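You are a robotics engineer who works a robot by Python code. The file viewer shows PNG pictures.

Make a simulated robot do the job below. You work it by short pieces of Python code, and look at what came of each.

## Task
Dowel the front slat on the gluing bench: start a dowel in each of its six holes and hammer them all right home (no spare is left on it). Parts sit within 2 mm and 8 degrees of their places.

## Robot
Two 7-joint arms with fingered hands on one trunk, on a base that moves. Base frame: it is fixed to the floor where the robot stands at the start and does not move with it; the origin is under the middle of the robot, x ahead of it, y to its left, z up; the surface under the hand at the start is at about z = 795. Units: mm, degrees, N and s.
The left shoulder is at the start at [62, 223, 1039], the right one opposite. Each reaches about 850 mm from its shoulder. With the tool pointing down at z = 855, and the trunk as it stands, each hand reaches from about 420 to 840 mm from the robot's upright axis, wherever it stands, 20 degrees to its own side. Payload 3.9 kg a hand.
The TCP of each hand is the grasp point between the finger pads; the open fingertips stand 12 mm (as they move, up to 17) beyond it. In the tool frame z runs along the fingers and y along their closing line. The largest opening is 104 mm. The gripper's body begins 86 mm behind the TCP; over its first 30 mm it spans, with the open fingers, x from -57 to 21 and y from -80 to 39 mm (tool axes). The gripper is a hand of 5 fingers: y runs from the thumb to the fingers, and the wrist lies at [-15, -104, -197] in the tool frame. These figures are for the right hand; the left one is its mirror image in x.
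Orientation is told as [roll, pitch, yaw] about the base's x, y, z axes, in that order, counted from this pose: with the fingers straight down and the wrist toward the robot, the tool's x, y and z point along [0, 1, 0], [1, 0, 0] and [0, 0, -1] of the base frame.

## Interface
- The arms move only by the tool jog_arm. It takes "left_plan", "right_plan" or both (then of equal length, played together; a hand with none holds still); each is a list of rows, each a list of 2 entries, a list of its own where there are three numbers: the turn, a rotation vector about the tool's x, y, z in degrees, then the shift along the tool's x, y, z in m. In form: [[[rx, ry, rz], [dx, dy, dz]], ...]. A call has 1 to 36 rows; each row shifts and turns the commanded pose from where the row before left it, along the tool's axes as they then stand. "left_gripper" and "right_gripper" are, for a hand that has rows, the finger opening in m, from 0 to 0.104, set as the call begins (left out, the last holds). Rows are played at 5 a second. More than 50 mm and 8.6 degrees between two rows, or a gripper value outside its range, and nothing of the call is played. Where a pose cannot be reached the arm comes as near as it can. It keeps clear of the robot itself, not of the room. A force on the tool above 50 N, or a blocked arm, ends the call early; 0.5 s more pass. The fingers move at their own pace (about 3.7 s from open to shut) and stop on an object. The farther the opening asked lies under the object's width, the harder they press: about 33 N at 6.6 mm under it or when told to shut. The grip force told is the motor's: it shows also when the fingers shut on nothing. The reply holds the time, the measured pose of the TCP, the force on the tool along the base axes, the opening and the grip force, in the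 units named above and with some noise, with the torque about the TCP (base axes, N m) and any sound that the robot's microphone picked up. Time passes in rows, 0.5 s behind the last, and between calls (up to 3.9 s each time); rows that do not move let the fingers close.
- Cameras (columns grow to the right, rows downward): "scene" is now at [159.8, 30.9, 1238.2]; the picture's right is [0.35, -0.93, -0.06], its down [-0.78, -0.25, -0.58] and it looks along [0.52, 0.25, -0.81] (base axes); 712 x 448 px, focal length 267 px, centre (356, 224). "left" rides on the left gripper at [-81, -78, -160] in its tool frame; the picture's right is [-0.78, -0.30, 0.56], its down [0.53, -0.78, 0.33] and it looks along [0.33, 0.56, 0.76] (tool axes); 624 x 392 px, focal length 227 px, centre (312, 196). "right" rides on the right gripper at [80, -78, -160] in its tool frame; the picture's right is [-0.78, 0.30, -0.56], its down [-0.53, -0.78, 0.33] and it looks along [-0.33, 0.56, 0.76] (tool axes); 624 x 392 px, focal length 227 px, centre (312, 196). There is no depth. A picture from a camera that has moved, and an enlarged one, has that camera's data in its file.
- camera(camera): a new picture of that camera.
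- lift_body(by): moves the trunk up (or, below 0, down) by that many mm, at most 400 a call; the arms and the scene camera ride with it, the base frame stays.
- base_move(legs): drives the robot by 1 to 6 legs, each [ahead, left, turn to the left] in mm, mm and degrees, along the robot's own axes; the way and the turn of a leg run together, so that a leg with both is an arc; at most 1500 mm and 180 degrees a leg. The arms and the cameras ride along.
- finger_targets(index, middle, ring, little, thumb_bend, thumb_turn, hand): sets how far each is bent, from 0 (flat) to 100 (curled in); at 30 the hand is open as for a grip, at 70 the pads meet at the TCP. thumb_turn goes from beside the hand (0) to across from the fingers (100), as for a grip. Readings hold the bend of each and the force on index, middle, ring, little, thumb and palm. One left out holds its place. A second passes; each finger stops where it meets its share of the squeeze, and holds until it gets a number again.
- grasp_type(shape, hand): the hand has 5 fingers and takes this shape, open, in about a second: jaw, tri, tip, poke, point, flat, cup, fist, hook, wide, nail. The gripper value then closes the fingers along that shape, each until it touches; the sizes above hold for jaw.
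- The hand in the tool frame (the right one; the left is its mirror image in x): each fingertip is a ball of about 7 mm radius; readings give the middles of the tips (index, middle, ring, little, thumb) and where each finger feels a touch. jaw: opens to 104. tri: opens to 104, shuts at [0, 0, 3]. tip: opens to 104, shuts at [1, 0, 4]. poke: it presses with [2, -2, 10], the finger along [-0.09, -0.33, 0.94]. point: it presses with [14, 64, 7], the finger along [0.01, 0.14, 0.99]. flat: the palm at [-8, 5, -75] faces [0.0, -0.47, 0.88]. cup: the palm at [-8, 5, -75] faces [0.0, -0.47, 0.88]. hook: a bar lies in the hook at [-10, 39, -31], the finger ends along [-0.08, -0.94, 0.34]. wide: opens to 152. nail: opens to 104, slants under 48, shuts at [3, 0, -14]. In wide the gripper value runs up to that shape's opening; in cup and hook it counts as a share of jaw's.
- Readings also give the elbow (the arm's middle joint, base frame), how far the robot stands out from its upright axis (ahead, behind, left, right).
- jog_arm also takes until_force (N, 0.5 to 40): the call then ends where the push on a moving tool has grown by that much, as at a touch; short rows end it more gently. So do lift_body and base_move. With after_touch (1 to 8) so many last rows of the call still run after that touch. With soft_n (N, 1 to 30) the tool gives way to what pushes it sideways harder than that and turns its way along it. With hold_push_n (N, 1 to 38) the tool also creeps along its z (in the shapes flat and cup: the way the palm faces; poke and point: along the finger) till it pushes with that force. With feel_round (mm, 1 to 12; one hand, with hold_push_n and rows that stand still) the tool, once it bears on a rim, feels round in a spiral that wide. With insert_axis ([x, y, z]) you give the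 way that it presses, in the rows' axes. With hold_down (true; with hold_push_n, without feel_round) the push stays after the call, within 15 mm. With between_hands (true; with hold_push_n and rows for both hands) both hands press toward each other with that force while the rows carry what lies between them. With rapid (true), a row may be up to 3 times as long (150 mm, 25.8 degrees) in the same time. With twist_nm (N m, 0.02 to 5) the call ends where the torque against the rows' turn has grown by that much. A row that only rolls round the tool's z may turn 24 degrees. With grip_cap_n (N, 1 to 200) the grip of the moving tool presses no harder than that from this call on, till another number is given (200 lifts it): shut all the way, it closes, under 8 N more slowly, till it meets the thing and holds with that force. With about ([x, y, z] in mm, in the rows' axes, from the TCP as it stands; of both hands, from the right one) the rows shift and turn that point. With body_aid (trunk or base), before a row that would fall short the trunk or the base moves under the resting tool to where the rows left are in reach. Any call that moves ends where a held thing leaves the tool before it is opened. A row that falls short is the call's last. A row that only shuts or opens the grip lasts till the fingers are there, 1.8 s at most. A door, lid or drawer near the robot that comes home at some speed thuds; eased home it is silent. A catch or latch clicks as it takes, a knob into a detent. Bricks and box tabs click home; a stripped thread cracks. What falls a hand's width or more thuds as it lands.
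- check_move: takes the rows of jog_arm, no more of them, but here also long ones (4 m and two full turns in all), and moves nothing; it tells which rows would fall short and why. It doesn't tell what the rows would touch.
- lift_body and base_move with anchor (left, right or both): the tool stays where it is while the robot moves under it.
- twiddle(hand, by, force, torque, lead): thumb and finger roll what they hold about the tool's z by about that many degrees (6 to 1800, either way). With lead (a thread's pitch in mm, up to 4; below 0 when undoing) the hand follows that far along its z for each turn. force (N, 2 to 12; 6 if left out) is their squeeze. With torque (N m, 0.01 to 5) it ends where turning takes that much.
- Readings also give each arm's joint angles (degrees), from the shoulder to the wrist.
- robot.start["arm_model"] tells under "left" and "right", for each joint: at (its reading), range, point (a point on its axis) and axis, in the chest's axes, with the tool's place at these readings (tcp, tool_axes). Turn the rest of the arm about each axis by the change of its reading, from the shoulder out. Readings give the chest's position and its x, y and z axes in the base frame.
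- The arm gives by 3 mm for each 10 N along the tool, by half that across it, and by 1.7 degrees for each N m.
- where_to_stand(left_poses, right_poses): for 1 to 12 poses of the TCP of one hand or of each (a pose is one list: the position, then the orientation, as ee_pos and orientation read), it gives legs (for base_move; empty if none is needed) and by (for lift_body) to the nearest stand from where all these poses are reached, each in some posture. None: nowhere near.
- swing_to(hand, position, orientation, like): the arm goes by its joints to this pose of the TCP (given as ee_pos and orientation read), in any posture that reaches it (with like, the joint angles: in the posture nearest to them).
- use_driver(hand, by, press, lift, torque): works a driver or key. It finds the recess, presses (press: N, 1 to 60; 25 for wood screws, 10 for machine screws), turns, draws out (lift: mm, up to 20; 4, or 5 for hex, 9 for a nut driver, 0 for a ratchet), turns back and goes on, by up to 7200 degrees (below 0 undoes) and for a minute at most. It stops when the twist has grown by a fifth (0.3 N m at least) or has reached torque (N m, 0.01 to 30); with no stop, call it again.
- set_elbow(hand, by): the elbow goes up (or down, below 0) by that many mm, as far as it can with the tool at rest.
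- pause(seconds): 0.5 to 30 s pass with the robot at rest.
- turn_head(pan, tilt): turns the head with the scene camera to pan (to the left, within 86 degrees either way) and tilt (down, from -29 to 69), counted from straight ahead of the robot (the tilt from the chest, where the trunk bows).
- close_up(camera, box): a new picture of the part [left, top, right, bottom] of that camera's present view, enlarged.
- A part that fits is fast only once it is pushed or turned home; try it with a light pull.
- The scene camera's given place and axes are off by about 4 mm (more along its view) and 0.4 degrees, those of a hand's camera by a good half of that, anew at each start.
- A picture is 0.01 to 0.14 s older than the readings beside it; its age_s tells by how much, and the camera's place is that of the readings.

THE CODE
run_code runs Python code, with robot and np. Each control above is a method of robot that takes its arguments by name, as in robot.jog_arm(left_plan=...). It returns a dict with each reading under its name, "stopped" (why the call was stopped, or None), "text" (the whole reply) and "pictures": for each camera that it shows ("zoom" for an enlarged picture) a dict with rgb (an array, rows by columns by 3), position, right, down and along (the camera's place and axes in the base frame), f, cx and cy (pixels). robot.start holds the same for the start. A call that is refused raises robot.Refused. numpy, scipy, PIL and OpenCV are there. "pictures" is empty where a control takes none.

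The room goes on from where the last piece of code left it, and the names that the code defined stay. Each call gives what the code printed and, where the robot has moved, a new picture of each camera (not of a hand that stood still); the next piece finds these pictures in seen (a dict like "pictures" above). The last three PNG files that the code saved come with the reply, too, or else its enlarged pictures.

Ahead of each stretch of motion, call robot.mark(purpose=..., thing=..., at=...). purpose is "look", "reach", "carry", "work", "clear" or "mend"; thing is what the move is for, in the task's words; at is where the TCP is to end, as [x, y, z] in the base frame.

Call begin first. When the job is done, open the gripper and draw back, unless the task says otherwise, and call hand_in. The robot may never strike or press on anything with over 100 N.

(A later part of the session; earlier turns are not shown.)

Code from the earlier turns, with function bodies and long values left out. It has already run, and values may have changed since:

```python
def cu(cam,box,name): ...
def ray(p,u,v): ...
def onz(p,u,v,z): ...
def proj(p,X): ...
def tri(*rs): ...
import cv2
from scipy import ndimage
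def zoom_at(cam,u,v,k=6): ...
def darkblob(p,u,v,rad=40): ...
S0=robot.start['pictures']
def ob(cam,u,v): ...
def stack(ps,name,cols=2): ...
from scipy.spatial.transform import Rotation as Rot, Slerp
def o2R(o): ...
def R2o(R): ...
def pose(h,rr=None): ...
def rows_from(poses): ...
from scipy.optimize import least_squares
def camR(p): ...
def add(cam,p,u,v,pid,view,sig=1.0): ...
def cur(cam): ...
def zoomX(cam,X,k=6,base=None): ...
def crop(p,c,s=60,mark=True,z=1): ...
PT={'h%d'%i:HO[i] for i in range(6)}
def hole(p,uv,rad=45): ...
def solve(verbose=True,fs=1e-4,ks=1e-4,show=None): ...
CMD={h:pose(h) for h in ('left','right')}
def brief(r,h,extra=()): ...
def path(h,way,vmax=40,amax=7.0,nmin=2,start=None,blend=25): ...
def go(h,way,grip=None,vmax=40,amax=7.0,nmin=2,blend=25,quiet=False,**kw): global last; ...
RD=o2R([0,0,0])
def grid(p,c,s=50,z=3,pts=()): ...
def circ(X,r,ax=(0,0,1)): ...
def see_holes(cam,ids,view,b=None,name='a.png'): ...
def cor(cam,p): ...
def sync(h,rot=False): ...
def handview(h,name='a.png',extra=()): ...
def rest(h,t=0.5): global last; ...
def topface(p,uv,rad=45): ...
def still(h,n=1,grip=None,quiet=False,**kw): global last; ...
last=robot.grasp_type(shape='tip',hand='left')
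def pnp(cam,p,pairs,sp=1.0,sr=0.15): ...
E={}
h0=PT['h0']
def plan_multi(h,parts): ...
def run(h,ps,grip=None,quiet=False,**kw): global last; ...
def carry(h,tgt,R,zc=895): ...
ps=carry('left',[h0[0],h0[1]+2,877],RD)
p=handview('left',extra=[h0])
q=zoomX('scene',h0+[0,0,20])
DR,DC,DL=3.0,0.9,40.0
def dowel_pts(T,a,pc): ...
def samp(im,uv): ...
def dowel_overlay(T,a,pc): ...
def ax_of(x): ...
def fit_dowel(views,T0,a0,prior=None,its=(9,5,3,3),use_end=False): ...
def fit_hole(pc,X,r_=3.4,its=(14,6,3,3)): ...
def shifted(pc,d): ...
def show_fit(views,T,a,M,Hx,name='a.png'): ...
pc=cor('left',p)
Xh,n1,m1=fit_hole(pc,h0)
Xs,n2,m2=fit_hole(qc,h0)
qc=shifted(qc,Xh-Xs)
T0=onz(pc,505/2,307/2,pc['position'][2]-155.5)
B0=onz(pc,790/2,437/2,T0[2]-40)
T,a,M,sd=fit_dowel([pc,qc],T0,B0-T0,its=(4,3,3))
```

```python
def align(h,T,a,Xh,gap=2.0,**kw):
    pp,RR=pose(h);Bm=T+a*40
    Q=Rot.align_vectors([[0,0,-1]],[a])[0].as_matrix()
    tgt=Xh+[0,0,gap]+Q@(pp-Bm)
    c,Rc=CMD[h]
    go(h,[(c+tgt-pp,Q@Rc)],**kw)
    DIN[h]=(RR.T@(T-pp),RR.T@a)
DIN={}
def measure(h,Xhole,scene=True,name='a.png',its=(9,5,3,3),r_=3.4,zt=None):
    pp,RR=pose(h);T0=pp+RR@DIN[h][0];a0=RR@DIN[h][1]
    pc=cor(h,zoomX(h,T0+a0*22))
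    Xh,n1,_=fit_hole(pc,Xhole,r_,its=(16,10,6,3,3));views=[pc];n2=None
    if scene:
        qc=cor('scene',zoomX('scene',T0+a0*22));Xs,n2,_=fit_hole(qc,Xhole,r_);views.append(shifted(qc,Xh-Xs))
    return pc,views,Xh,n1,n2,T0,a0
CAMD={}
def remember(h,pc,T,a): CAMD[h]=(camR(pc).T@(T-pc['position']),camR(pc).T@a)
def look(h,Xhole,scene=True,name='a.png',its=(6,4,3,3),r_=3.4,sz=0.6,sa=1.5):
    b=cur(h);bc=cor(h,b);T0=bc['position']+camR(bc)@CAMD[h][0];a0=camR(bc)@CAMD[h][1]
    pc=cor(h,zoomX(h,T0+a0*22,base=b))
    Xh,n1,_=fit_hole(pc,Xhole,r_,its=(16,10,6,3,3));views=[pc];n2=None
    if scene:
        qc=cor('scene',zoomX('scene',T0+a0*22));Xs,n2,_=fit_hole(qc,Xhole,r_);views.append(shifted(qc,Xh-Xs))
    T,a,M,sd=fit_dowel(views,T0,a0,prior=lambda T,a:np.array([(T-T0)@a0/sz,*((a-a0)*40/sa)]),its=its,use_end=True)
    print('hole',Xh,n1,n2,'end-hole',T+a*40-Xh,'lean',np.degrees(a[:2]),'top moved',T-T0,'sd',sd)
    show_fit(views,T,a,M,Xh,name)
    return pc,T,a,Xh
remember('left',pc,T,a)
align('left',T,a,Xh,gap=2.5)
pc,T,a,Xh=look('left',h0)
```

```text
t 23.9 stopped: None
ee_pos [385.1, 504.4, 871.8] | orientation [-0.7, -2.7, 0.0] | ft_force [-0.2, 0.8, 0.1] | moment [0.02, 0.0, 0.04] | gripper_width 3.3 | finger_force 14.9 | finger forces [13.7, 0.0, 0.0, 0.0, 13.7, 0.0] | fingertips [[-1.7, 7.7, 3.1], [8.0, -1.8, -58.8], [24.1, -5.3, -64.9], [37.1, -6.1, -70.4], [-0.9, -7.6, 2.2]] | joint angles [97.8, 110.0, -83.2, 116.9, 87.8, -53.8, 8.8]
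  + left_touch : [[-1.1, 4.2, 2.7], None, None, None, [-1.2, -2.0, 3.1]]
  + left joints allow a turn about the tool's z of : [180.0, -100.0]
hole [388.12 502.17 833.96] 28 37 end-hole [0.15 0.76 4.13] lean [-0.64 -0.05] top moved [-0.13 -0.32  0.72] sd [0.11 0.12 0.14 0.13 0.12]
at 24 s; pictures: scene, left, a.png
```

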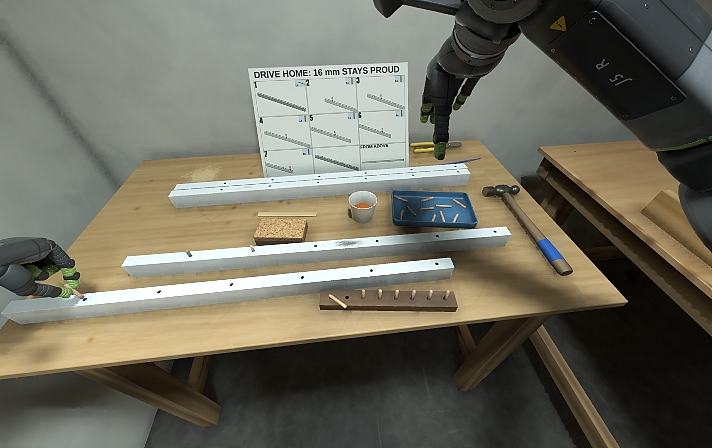

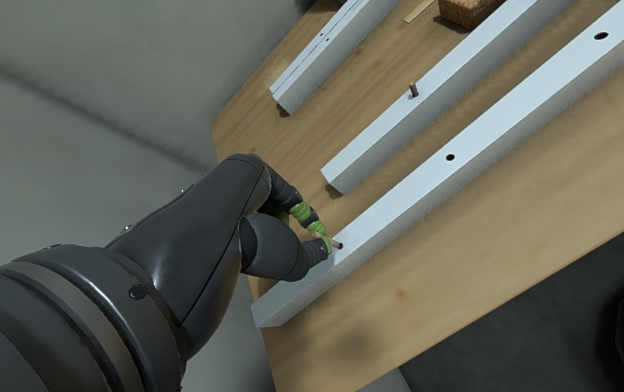

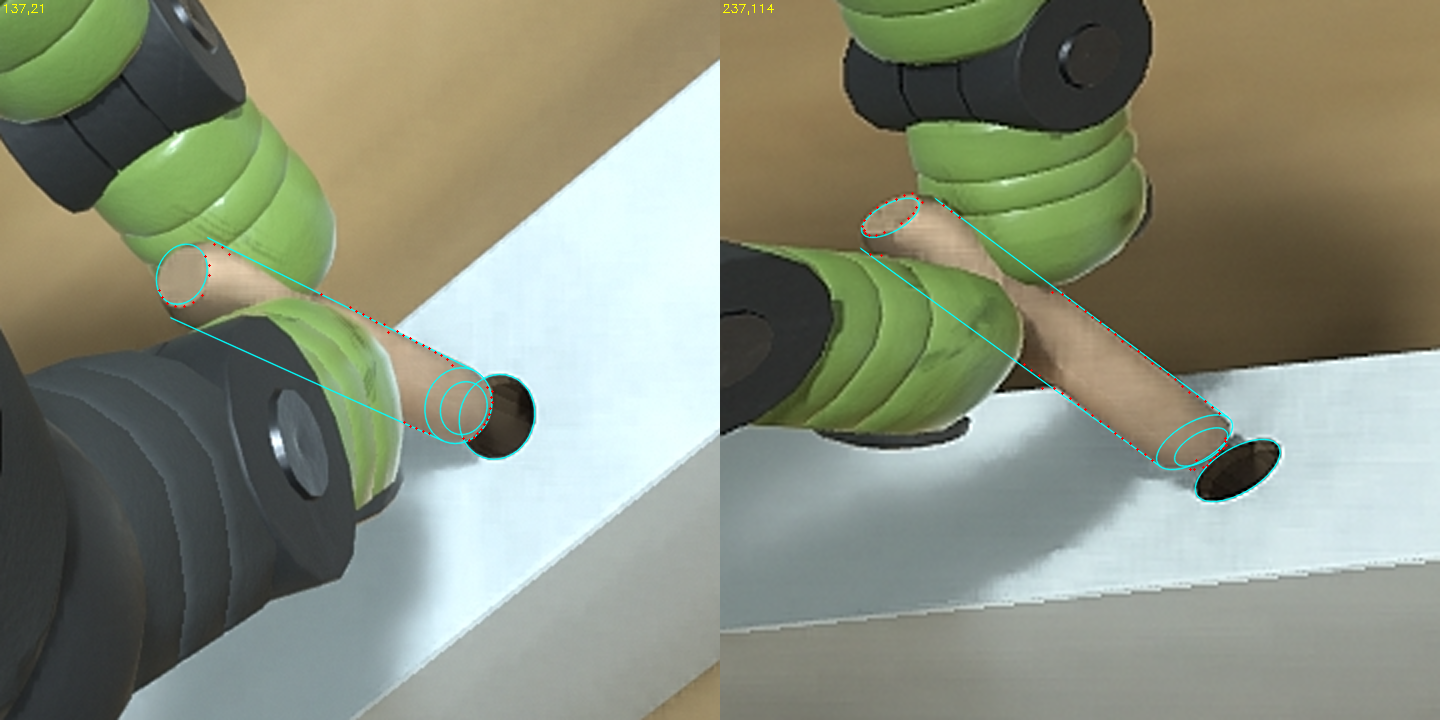

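```python
remember('left',pc,T,a)
def enter(h,T,a,Xh,depth=8,force=5):
    c,Rc=CMD[h];e=T+a*40-Xh
    ps=[(c,Rc)];z=0
    n=int(np.ceil((e[2]+depth)/1.5))
    for k in range(1,n+1):
        ps.append((c+[-e[0],-e[1],-(e[2]+depth)*k/n],Rc))
    z0=pose(h)[0][2]-e[2];Z0[h]=z0
    run(h,ps,until_force=force)
    print('TCP is',z0-pose(h)[0][2],'mm past the height at which the end is level with the slat')
Z0={}
robot.mark(purpose='work',thing='start the dowel in the first hole',at=[385,503.6,862])
enter('left',T,a,Xh)
p=handview('left');q=zoomX('scene',h0+[0,0,20]);stack([q],'b.png',1)
```

```text
t 26.2 stopped: None
ee_pos [386.0, 503.3, 859.4] | orientation [-0.8, -2.8, 0.0] | ft_force [0.6, -0.3, 0.5] | moment [-0.04, 0.0, 0.0] | gripper_width 3.3 | finger_force 15.3 | finger forces [13.7, 0.0, 0.0, 0.0, 13.8, 0.0] | fingertips [[-1.7, 7.7, 3.1], [8.0, -1.8, -58.8], [24.1, -5.3, -64.9], [37.1, -6.1, -70.4], [-0.9, -7.6, 2.2]] | joint angles [96.9, 110.1, -84.8, 117.2, 86.7, -51.4, 9.2]
  + left_touch : [[-0.9, 4.5, 2.9], None, None, None, [-1.6, -1.6, 3.0]]
  + left joints allow a turn about the tool's z of : [180.0, -100.0]
TCP is 8.26728929106389 mm past the height at which the end is level with the slat
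at 26 s; pictures: scene, left, a.png, b.png
```

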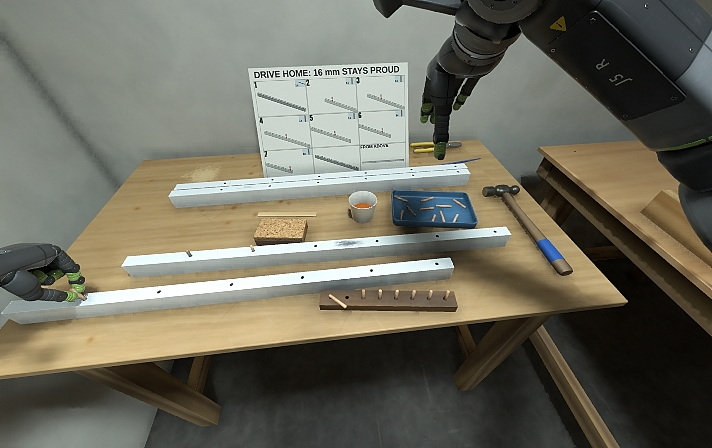

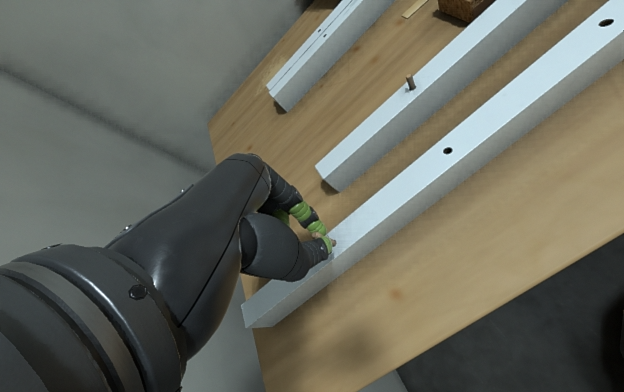

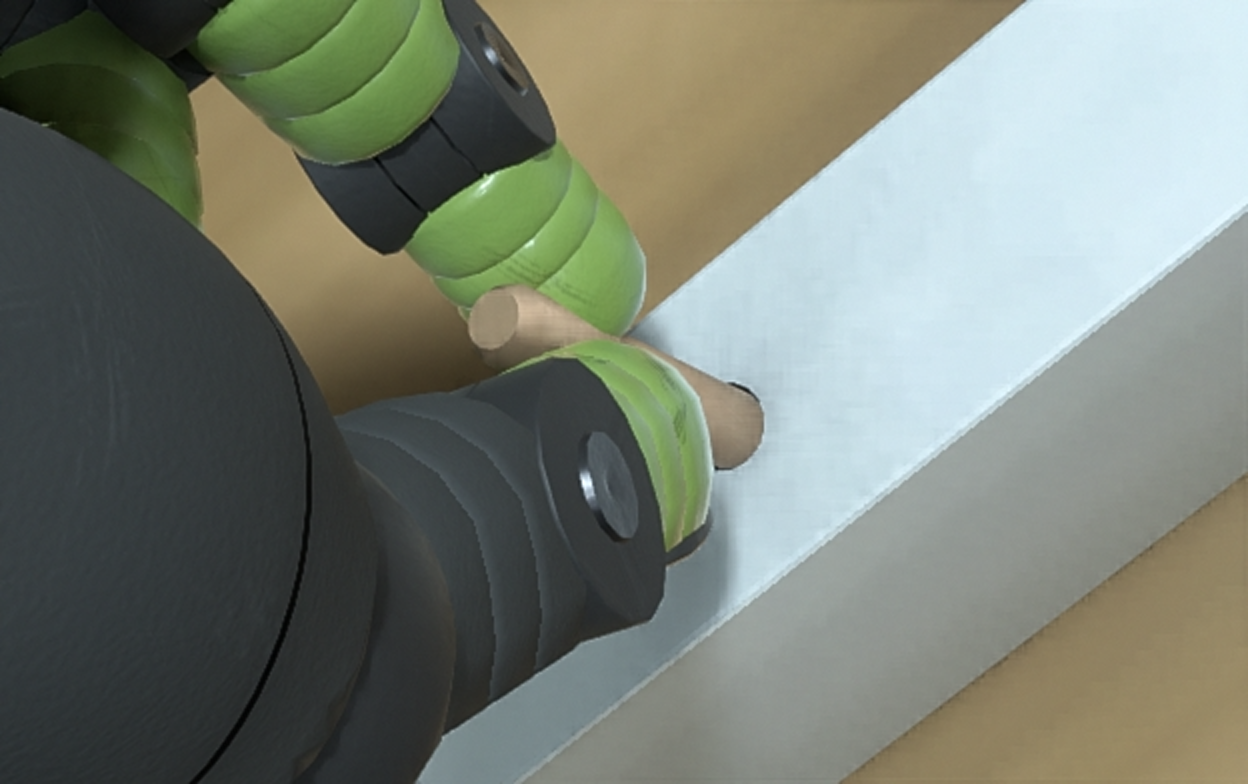

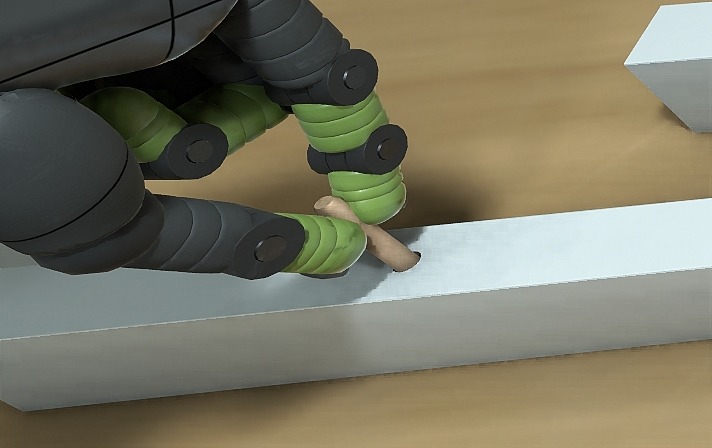

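```python
def down(h,d,step=1.5,**kw):
    c,Rc=CMD[h];n=int(np.ceil(abs(d)/step))
    run(h,[(c+[0,0,-d*k/n],Rc) for k in range(n+1)],**kw)
down('left',11,until_force=8)
print(Z0['left']-pose('left')[0][2])
p=handview('left');q=zoomX('scene',h0+[0,0,20]);stack([q],'b.png',1)
```

```text
t 28.2 stopped: None
ee_pos [385.5, 502.9, 848.2] | orientation [-0.8, -2.8, 0.0] | ft_force [-0.5, 0.6, 0.2] | moment [0.02, -0.03, -0.03] | gripper_width 3.3 | finger_force 15.3 | finger forces [14.1, 0.0, 0.1, 0.0, 13.5, 0.0] | fingertips [[-0.5, 8.0, 4.5], [8.0, -1.8, -58.8], [24.1, -5.3, -64.9], [37.1, -6.1, -70.4], [-0.9, -7.6, 2.2]] | joint angles [96.0, 110.3, -86.3, 117.5, 85.7, -49.3, 9.5]
  + left_touch : [[-0.5, 4.2, 3.6], None, None, None, [-0.4, -2.2, 3.3]]
  + left joints allow a turn about the tool's z of : [180.0, -100.0]
19.46728929106382
at 28 s; pictures: scene, left, a.png, b.png
```

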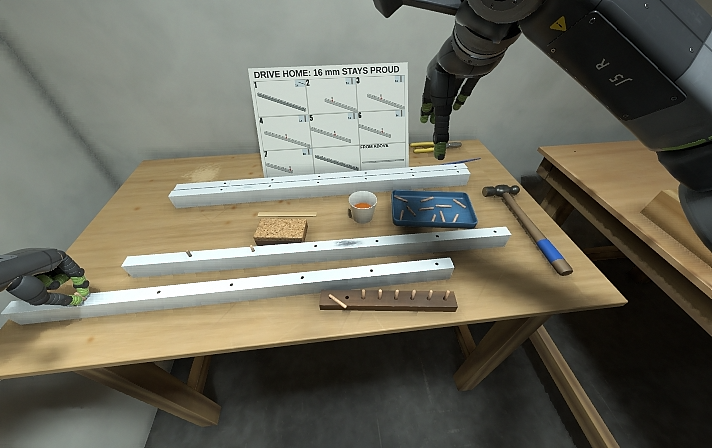

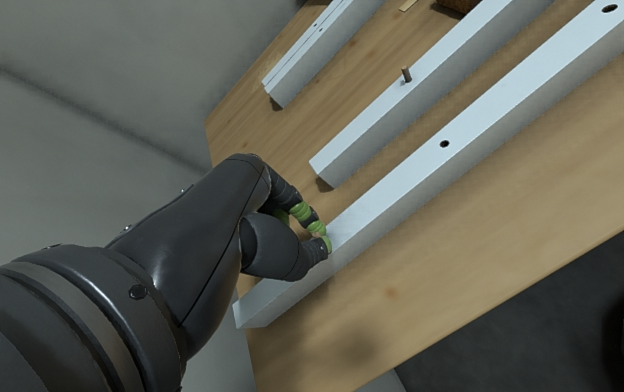

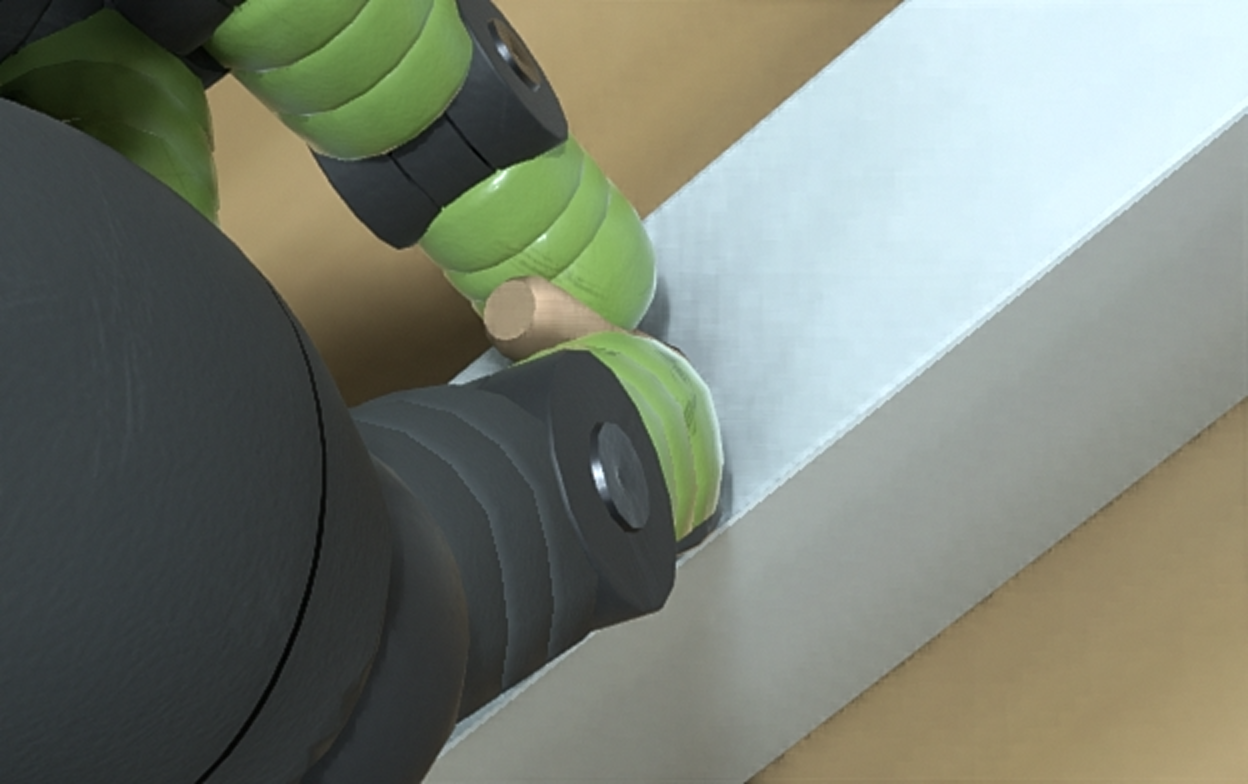

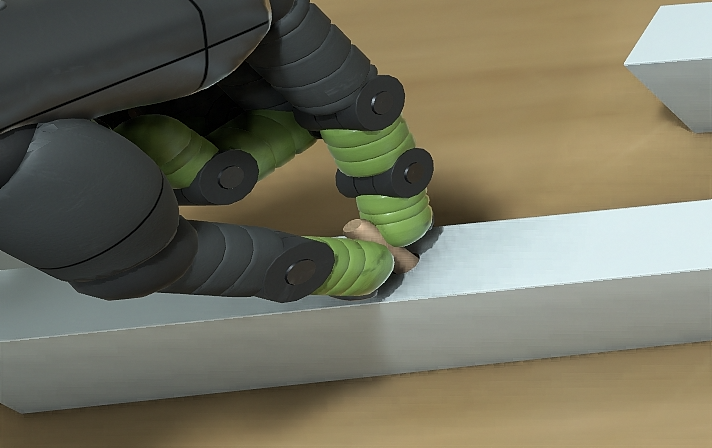

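```python
robot.mark(purpose='clear',thing='dowel in the first hole',at=[385.5,503,885])
still('left',1,grip=15)
assert max(last['left_finger forces'])<0.5
robot.mark(purpose='reach',thing='dowel in the rack',at=[float(E[2][0]),float(E[2][1]+2),836])
sync('left');c,Rc=CMD['left']
tg=np.array([E[2][0]-0.6,E[2][1]+1.8,858])
ps=plan_multi('left',[([(c+[0,0,45],Rc),(tg+[0,10,28],RD),(tg,RD)],dict(vmax=38,blend=20))])
print(np.array([x[0] for x in ps])[:5]);run('left',ps)
p=handview('left',extra=[E[2]]);print(p['position']-pose('left')[0])
def proud(k,cam='scene',guess=20,ims=None,X=None):
    X=PT[k] if X is None else X
    qc=cor(cam,zoomX(cam,X+[0,0,10]))
    pts=[proj(qc,circ(X,3.4))]+[proj(qc,X+[0,0,z]) for z in (16,20)]
    return qc,grid(qc,proj(qc,X+[0,0,10]),70,4,pts)
qc,im=proud('h0');stack([im],'b.png',1)
```

```text
t 29.7 stopped: None
ee_pos [385.5, 502.8, 848.2] | orientation [-0.8, -2.8, 0.0] | ft_force [0.2, 0.0, 0.3] | moment [0.02, 0.01, 0.02] | gripper_width 14.9 | finger_force 0.0 | finger forces [0.0, 0.1, 0.0, 0.0, 0.0, 0.1] | fingertips [[-1.0, 14.2, 4.3], [8.2, -3.8, -49.9], [25.8, -5.6, -57.9], [37.1, -7.1, -65.3], [0.1, -15.0, 2.6]] | joint angles [96.0, 110.3, -86.3, 117.5, 85.7, -49.3, 9.5]
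  + left_mean force : [0.08, -0.03, -0.02]
  + right_mean force : [-0.16, 0.05, 0.03]
  + left joints allow a turn about the tool's z of : [180.0, -100.0]
[[385.5  502.8  848.2 ]
 [385.5  502.8  866.86]
 [386.49 490.85 892.  ]
 [389.5  454.69 892.48]
 [392.59 417.51 891.92]]
t 34.0 stopped: None
ee_pos [425.2, 13.8, 856.8] | orientation [0.3, 0.0, -0.1] | ft_force [0.4, 0.3, 0.4] | moment [0.0, -0.01, 0.0] | gripper_width 15.0 | finger_force 0.0 | finger forces [0.0, 0.1, 0.0, 0.0, 0.0, 0.0] | fingertips [[-1.0, 14.2, 4.3], [7.9, -2.9, -47.2], [24.9, -7.4, -55.7], [36.0, -7.8, -61.6], [0.1, -15.0, 2.6]] | joint angles [99.8, 21.8, -85.9, 126.1, 55.1, -101.5, 99.1]
  + left joints allow a turn about the tool's z of : [200.0, -80.0]
[-77.9 -80.6 159.9]
at 34 s; pictures: scene, left, a.png, b.png
```

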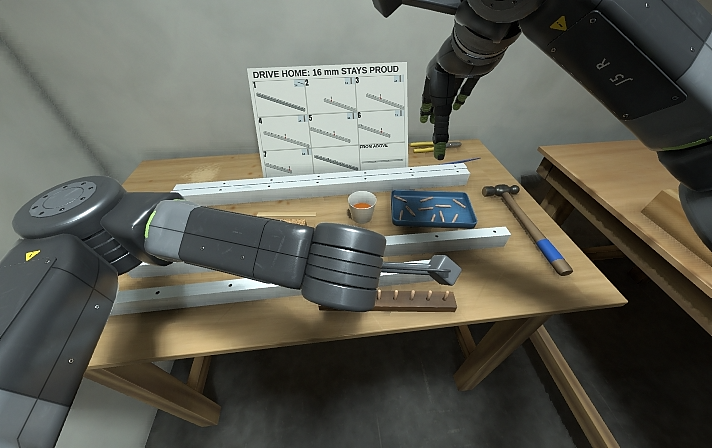

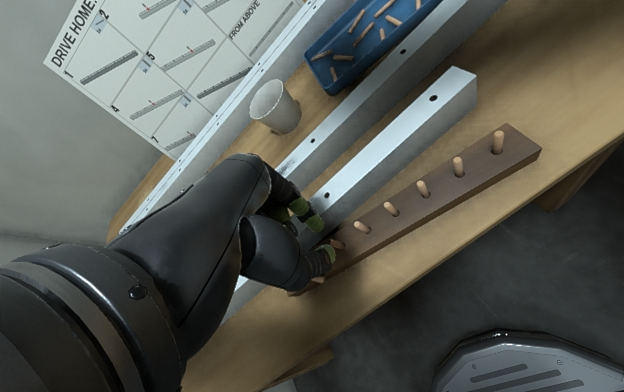

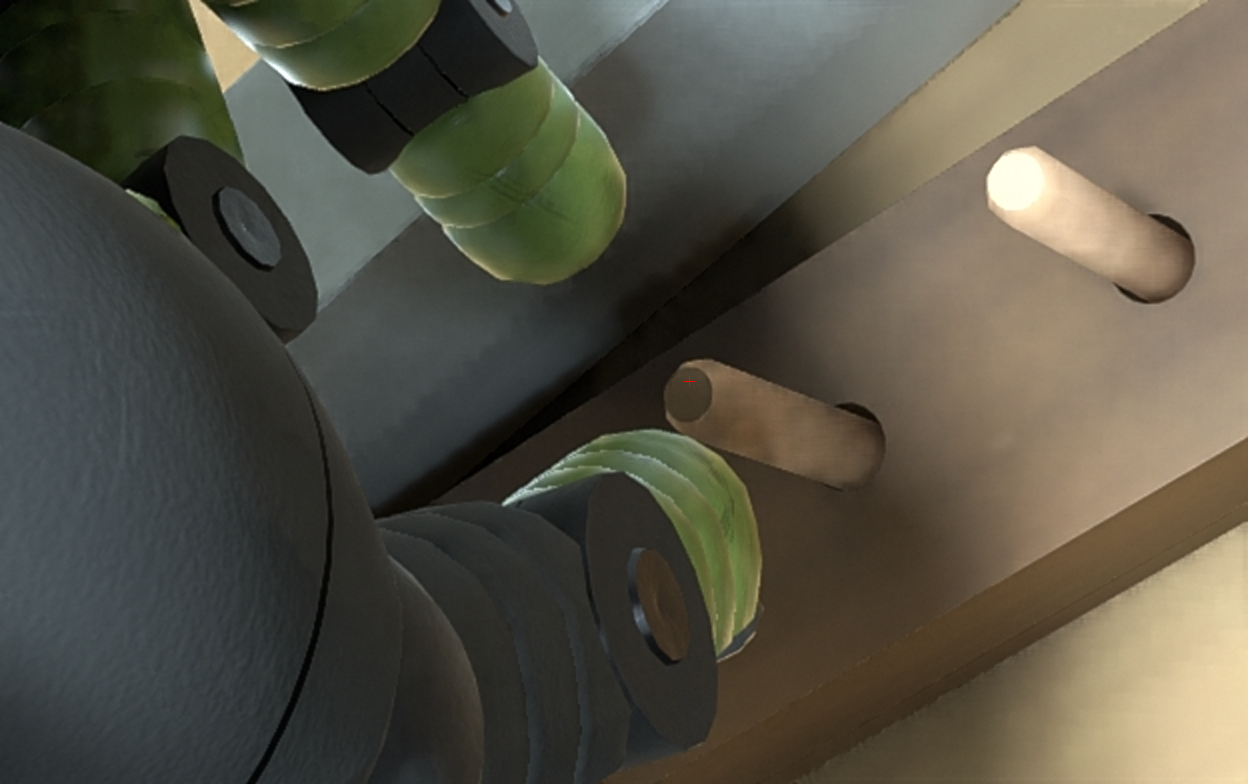

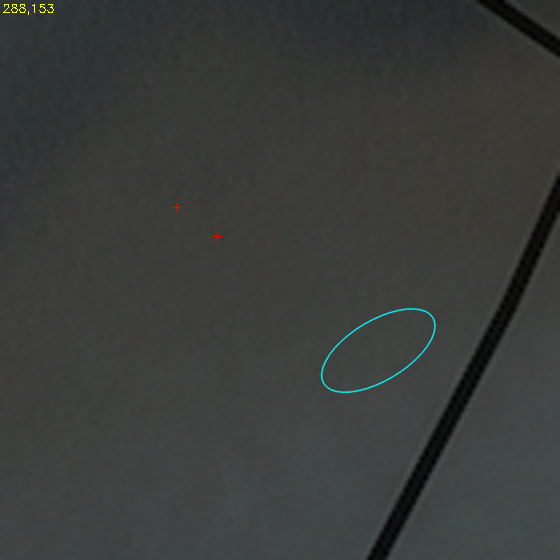

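```python
GC={'left':CAMD['left'][0]+8.7*CAMD['left'][1]}
def pick(h,X,depth=6.0):
    b=cur(h);bc=cor(h,b);pz=cor(h,zoomX(h,X,base=b))
    c,n=topface(pz,proj(pz,X));Xm=onz(pz,*c,X[2])
    G=bc['position']+camR(bc)@GC[h];d=Xm-[0,0,depth]-G
    print('top',Xm,n,'shift',d);assert 250<n<900 and np.abs(d[:2]).max()<4
    c0,Rc=CMD[h]
    go(h,[(c0+[d[0],d[1],d[2]*.3],Rc),(c0+d,Rc)],vmax=13,blend=4,quiet=True)
    b=cur(h);bc=cor(h,b);pz=cor(h,zoomX(h,X,base=b));G=bc['position']+camR(bc)@GC[h]
    c,n=topface(pz,proj(pz,G+[0,0,depth]));Xm=onz(pz,*c,X[2]);d=Xm-[0,0,depth]-G;print('left over',d,n)
    stack([grid(pz,c,100,3,[c])],'c.png',1)
    return d,n
d,n=pick('left',E[2]+[-.7,.6,0])
```

```text
top [424.65  12.35 839.3 ] 317 shift [ -1.94   0.38 -21.33]
left over [ 1.19  0.01 -1.78] 311
at 35 s; pictures: scene, left, c.png
```

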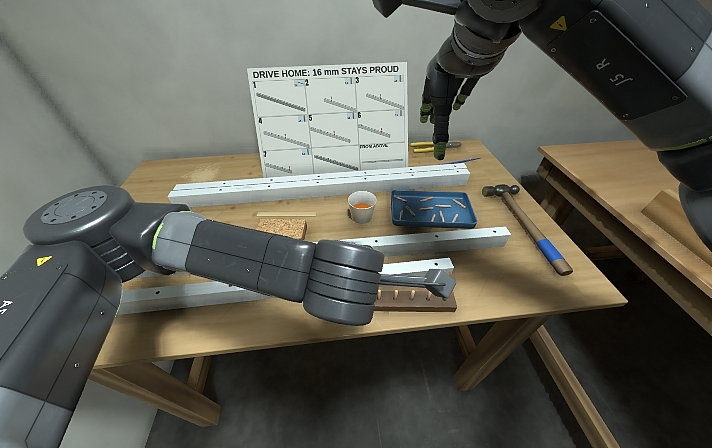

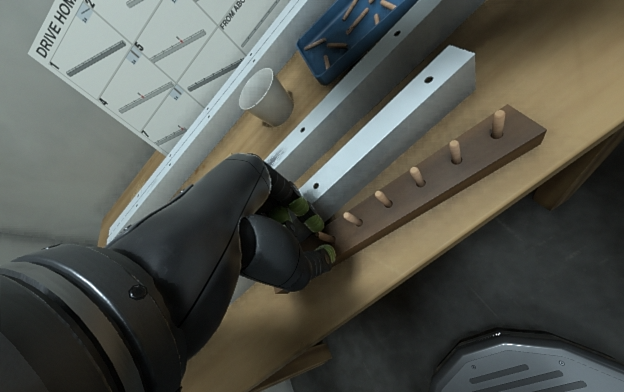

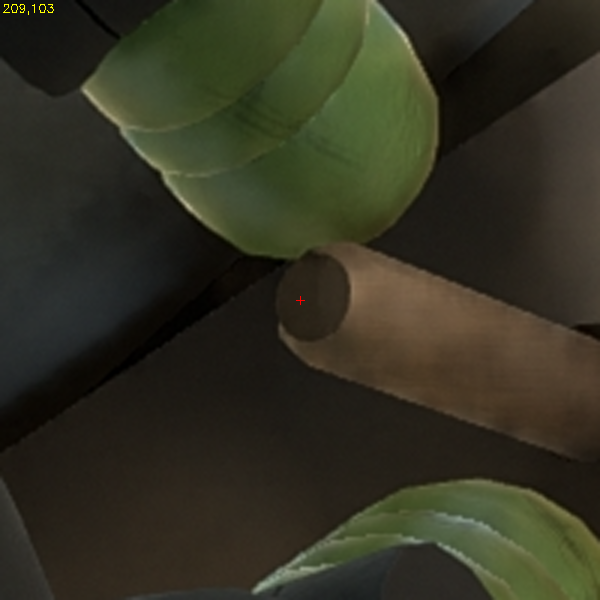

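```python
brief(last,'left')
RCT={h:o2R(robot.start[h+'_orientation']).T@camR(S0[h]) for h in ('left','right')}
TCT={'left':np.array([-81,-78.2,-160.5]),'right':np.array([80,-78,-160.])}
cor0=cor
def cor(cam,p):
    if cam=='scene': return cor0(cam,p)
    if 'tcp' not in p: p['tcp']=pose(cam)
    pp,RR=p['tcp'];q=dict(p);q['position']=pp+RR@TCT[cam];q['right'],q['down'],q['along']=(RR@RCT[cam]).T
    return cor0(cam,q)
b=cur('left');print(b['position']-pose('left')[0])
for k in ('h4','h5','g1'):
    pz=zoomX('left',PT[k],base=b)
    print(k,fit_hole(cor0('left',pz),PT[k])[0]-PT[k],fit_hole(cor('left',pz),PT[k])[0]-PT[k])
def rack_dowel(h,X,b=None,name='c.png'):
    pz=cor(h,zoomX(h,X-[0,0,12],base=b));a0=np.array([0,0,-1.])
    T,a,M,sd=fit_dowel([pz],X,a0,prior=lambda T,a:np.array([(T[2]-X[2])/.02,*(a[:2]*40/.15)]),its=(12,8,5,3,3))
    show_fit([pz],T,a,M,None,name);return T
T=rack_dowel('left',E[2],b);bc=cor('left',b);G=bc['position']+camR(bc)@GC['left'];print(T,T-G,G-pose('left')[0])
```

```text
t 35.0 stopped: None
ee_pos [421.9, 15.6, 836.7] | orientation [0.3, 0.0, -0.1] | ft_force [-0.5, -0.6, 0.1] | moment [-0.01, -0.01, 0.02] | gripper_width 15.0 | finger_force 0.1 | finger forces [0.1, 0.0, 0.0, 0.0, 0.1, 0.0] | fingertips [[-1.0, 14.2, 4.3], [7.9, -2.9, -47.2], [24.9, -7.4, -55.7], [36.0, -7.8, -61.6], [0.1, -15.0, 2.6]] | joint angles [97.5, 21.9, -88.1, 126.6, 51.8, -100.7, 100.0]
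  + left joints allow a turn about the tool's z of : [200.0, -80.0]
[-77.9 -82.3 160.3]
h4 [-1.79  0.24  0.  ] [-2.57  0.83  0.  ]
h5 [-2.13  0.86  0.  ] [-2.75  1.69  0.  ]
g1 [-2.08  0.18  0.  ] [-2.99  0.89  0.  ]
[425.84  10.53 839.3 ] [ 3.05 -2.47  4.46] [ 0.9  -2.6  -1.86]
at 35 s; pictures: c.png
```

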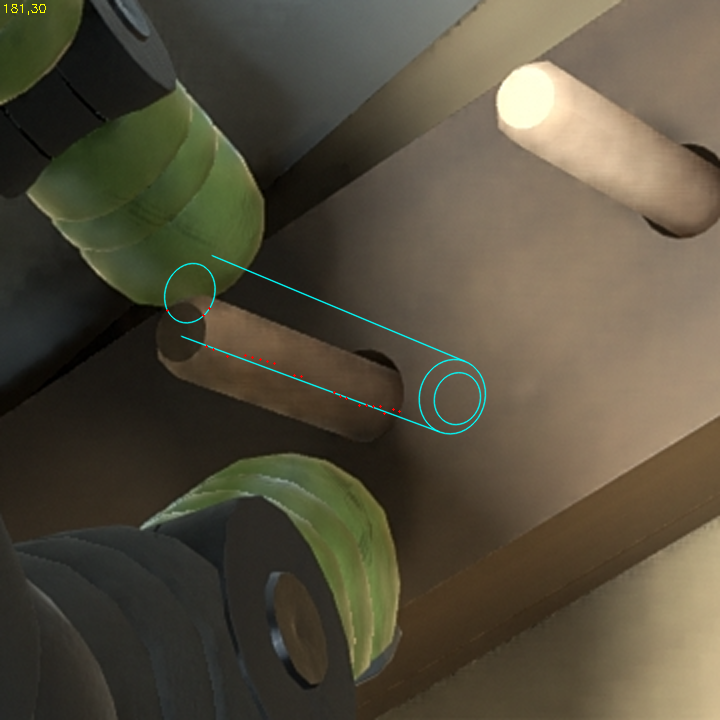

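```python
ADJ={}
def cor(cam,p):
    q=cor0(cam,p)
    if cam in ADJ and np.abs(ADJ[cam][0]-p['position']).max()<0.35:
        x=ADJ[cam][1];q['position']=q['position']+x[:3]
        q['right'],q['down'],q['along']=(camR(q)@Rot.from_rotvec(x[3:],degrees=True).as_matrix()).T
    return q
def locate(cam,holes,tops=(),b=None,name=None):
    b=b or cur(cam);ADJ.pop(cam,None);pairs=[];ims=[]
    for k in holes:
        pz=zoomX(cam,PT[k],base=b)
        if pz is None: continue
        pc=cor0(cam,pz);uv=proj(pc,PT[k]);H_,W_=pz['rgb'].shape[:2]
        if not(40<uv[0]<W_-40 and 40<uv[1]<H_-40): continue
        try: c,n=hole(pz,uv,50)
        except Exception: continue
        X,n,m=fit_hole(pc,onz(pc,*c,PT[k][2]),its=(4,3))
        if n>=30 and np.linalg.norm(X-PT[k])<7: pairs.append((pz,proj(pc,X),PT[k]));ims.append(grid(pz,proj(pc,X),50,2,[proj(pc,X)]))
    if pairs: x,r_=pnp(cam,b,pairs);ADJ[cam]=(b['position'].copy(),x)
    for X in tops:
        pz=zoomX(cam,X,base=b)
        if pz is None: continue
        uv=proj(cor(cam,pz),X);c,n=topface(pz,uv)
        if 250<n<2500 and np.linalg.norm(c-uv)<10: pairs.append((pz,c,X));ims.append(grid(pz,c,50,2,[c]))
    ADJ.pop(cam,None);x,r_=pnp(cam,b,pairs);ADJ[cam]=(b['position'].copy(),x)
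    print('located',len(pairs),x,'max res px',np.abs(r_).max().round(1))
    if name: stack(ims,name,5)
    return cor(cam,b)
bc=locate('left',['h4','h5','g1','g2'],[E[i] for i in range(3,8)],name='a.png')
G=bc['position']+camR(bc)@GC['left'];print(E[2]-G,G-pose('left')[0])
pz=cor('left',zoomX('left',E[2]-[0,0,10]))
stack([grid(pz,proj(pz,E[2]-[0,0,10]),110,3,dowel_overlay(E[2],np.array([0,0,-1.]),pz)+[proj(pz,G)])],'b.png',1)
```

```text
located 9 [ 1.17 -0.64  1.06 -0.05  0.01 -0.05] max res px 1.2
[ 1.6  -0.27  3.22] [ 2.49 -3.85 -0.62]
at 35 s; pictures: a.png, b.png
```

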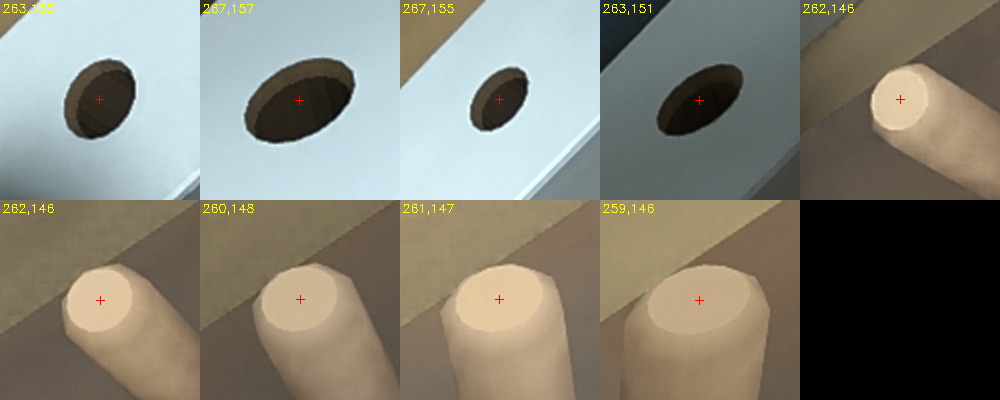

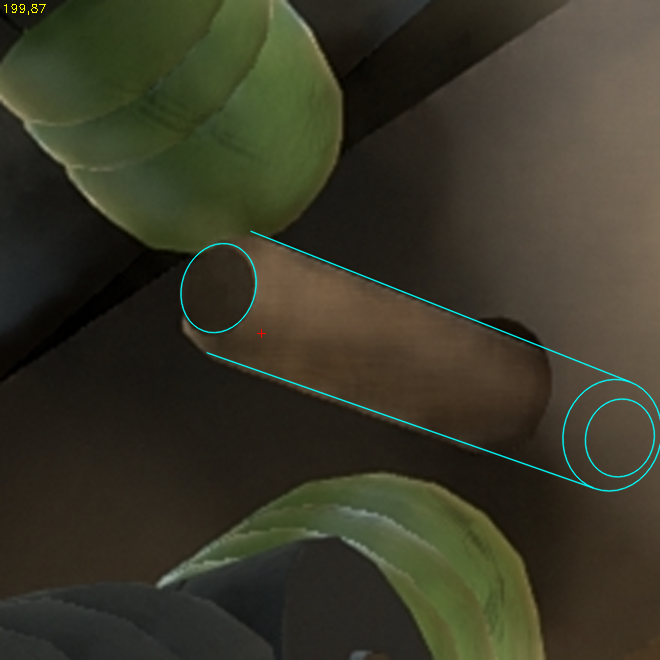

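```python
def pinch(h,d):
    c0,Rc=CMD[h]
    run(h,[(c0,Rc)]+[(c0+d,Rc)]*6,grip=0,grip_cap_n=7.5)
    f=last[h+'_finger forces'];assert f[0]>4 and f[4]>4 and last[h+'_gripper_width']>1.5
    t=last[h+'_touch'];assert 4.5<t[0][1]-t[4][1]<8
pinch('left',np.array([1.4,-.15,-2.6]))
h1=PT['h1']
robot.mark(purpose='carry',thing='dowel to the second hole of the front slat',at=[float(h1[0]),float(h1[1]+2),850])
ps=carry('left',[h1[0]-1,h1[1]+2,879],RD)
run('left',ps,grip=0,grip_cap_n=14)
CAMD['left']=(GC['left']-6*RCT['left'][2],RCT['left'][2].copy())
locate('left',['h2','h3','g0'])
pc,T,a,Xh=look('left',h1,its=(10,7,4,3,3),sz=1.5,sa=2.5)
qc,im=proud('h0');stack([im],'b.png',1)
```

```text
t 36.6 stopped: None
ee_pos [425.6, 15.0, 835.0] | orientation [0.3, 0.0, -0.1] | ft_force [0.6, -0.4, 1.3] | moment [0.0, 0.0, -0.02] | gripper_width 1.8 | finger_force 7.2 | finger forces [7.1, 0.0, 0.0, 0.0, 6.9, 0.0] | fingertips [[-3.0, 5.7, 3.5], [8.9, -4.4, -54.1], [23.5, -7.0, -62.4], [36.2, -8.0, -67.9], [0.5, -10.0, 3.4]] | joint angles [97.2, 21.9, -88.3, 126.2, 51.3, -100.3, 99.8]
  + left_mean force : [0.3, -0.08, 0.15]
  + left_touch : [[-1.6, 1.6, 4.2], None, None, None, [-0.8, -4.6, 3.1]]
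  + right_mean force : [0.22, -0.13, -0.13]
  + left joints allow a turn about the tool's z of : [210.0, -80.0]
t 41.1 stopped: None
ee_pos [406.2, 384.7, 880.0] | orientation [0.1, 0.0, 0.3] | ft_force [1.0, -0.4, -0.6] | moment [0.01, 0.01, 0.04] | gripper_width 1.1 | finger_force 14.0 | finger forces [13.0, 0.0, 0.0, 0.1, 13.1, 0.1] | fingertips [[-0.8, 6.5, 3.9], [8.8, -2.3, -58.0], [25.1, -4.3, -65.9], [37.4, -6.6, -69.9], [-0.6, -8.5, 3.2]] | joint angles [96.5, 96.8, -77.7, 131.1, 73.6, -66.0, 38.5]
  + left_touch : [[-1.3, 1.4, 4.3], None, None, None, [-1.0, -2.9, 2.7]]
  + left joints allow a turn about the tool's z of : [210.0, -130.0]
located 2 [ 0.53  0.17 -0.08  0.01 -0.05 -0.01] max res px 0.1
hole [407.94 379.67 833.97] 40 40 end-hole [-3.51  1.39 12.08] lean [-4.39  0.68] top moved [-0.5  -0.65  1.7 ] sd [0.11 0.13 0.2  0.1  0.1 ]
at 41 s; pictures: scene, left, a.png, b.png
```

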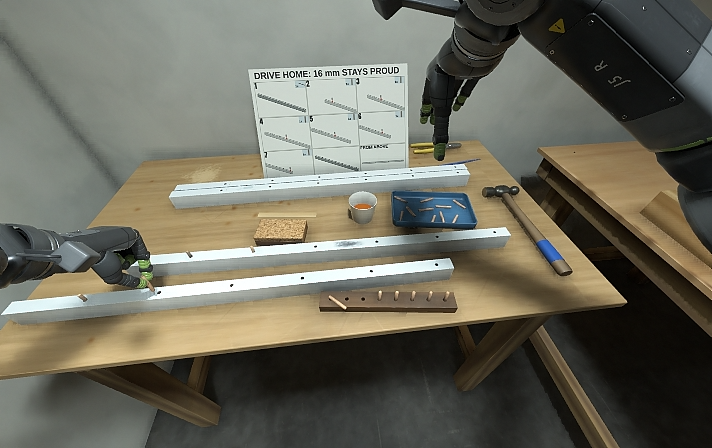

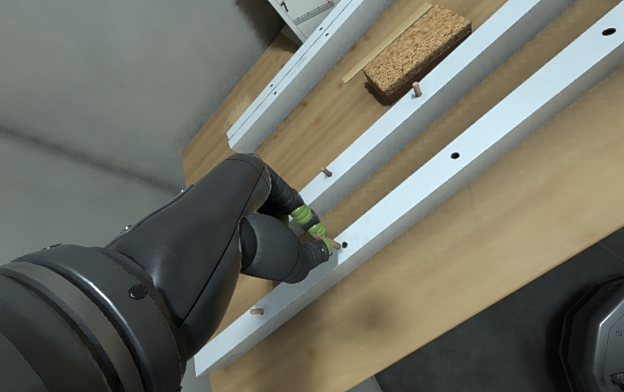

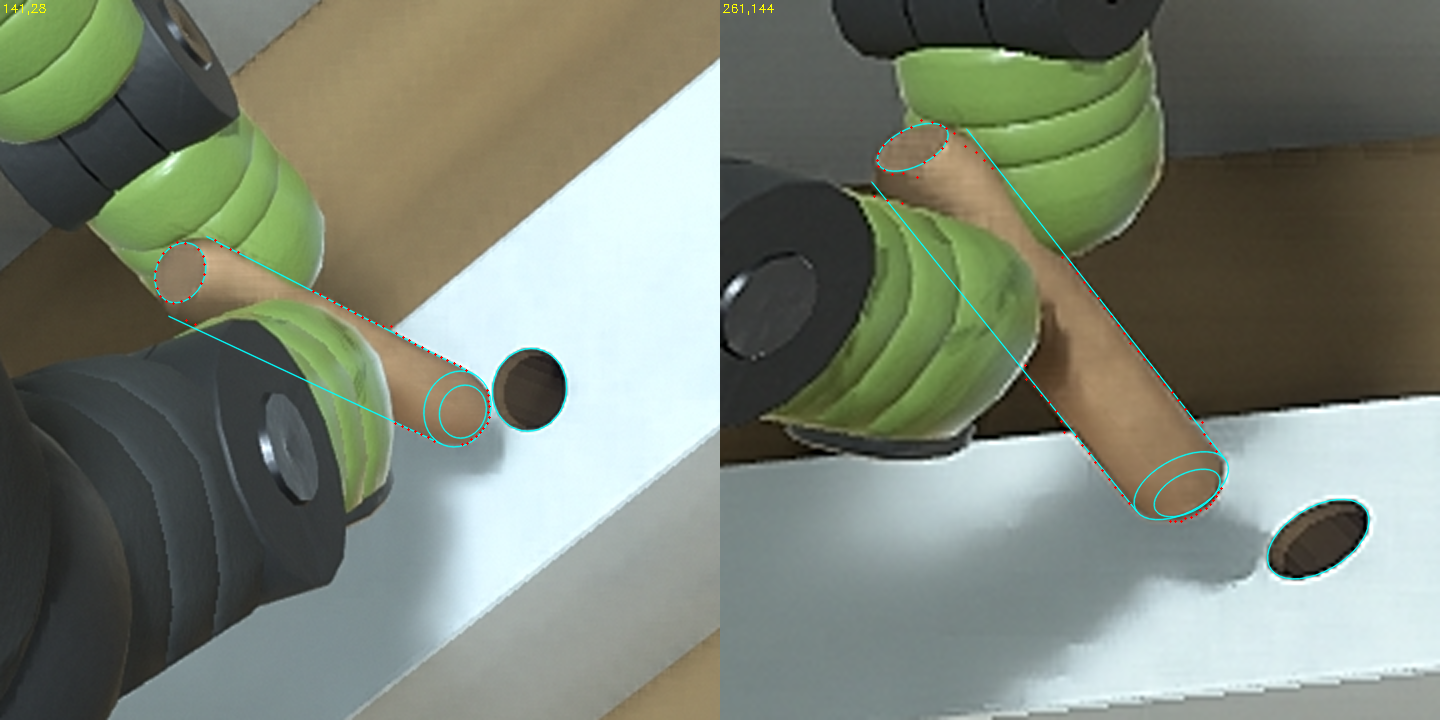

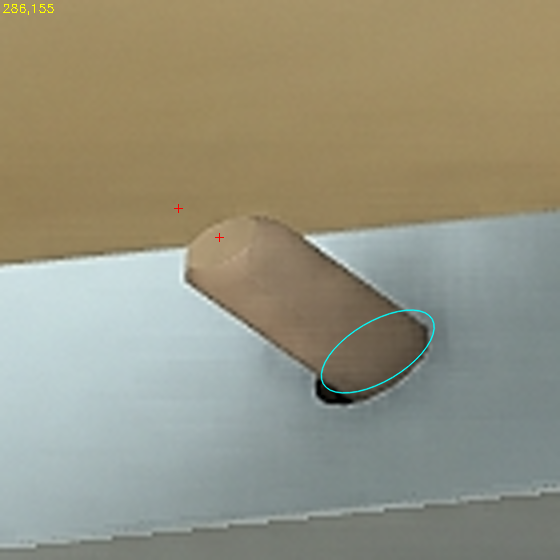

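```python
def standing(cam,k,guess=16.5,b=None):
    X=PT[k];pz=cor(cam,zoomX(cam,X+[0,0,9],base=b))
    pts=[proj(pz,circ(X,3.4)),proj(pz,circ(X+[0,0,16],2.1))]
    return pz,grid(pz,proj(pz,X+[0,0,9]),70,4,pts)
pz,im=standing('left','h0');stack([im],'b.png',1)
remember('left',pc,T,a)
align('left',T,a,Xh,gap=2.5,vmax=8)
locate('left',['h2','h3'])
pc,T,a,Xh=look('left',h1)
```

```text
t 42.1 stopped: None
ee_pos [409.3, 382.1, 871.1] | orientation [-0.7, -4.2, 0.2] | ft_force [-0.4, 0.1, -0.2] | moment [-0.03, -0.01, -0.01] | gripper_width 1.1 | finger_force 13.8 | finger forces [13.0, 0.1, 0.0, 0.1, 13.0, 0.0] | fingertips [[-0.8, 6.5, 3.9], [8.8, -2.3, -58.0], [25.1, -4.3, -65.9], [37.4, -6.6, -69.9], [-0.6, -8.5, 3.2]] | joint angles [98.7, 99.8, -83.3, 133.7, 68.7, -59.5, 40.7]
  + left_touch : [[-0.8, 1.8, 4.6], None, None, None, [-1.0, -3.0, 3.3]]
  + left joints allow a turn about the tool's z of : [210.0, -120.0]
located 2 [ 0.66 -0.35  0.17  0.04 -0.02 -0.03] max res px 0.1
hole [407.93 379.76 833.97] 26 29 end-hole [-0.25 -1.25  2.57] lean [-0.23 -0.18] top moved [ 0.2   0.12 -0.2 ] sd [0.11 0.1  0.16 0.08 0.08]
at 42 s; pictures: scene, left, b.png, a.png
```

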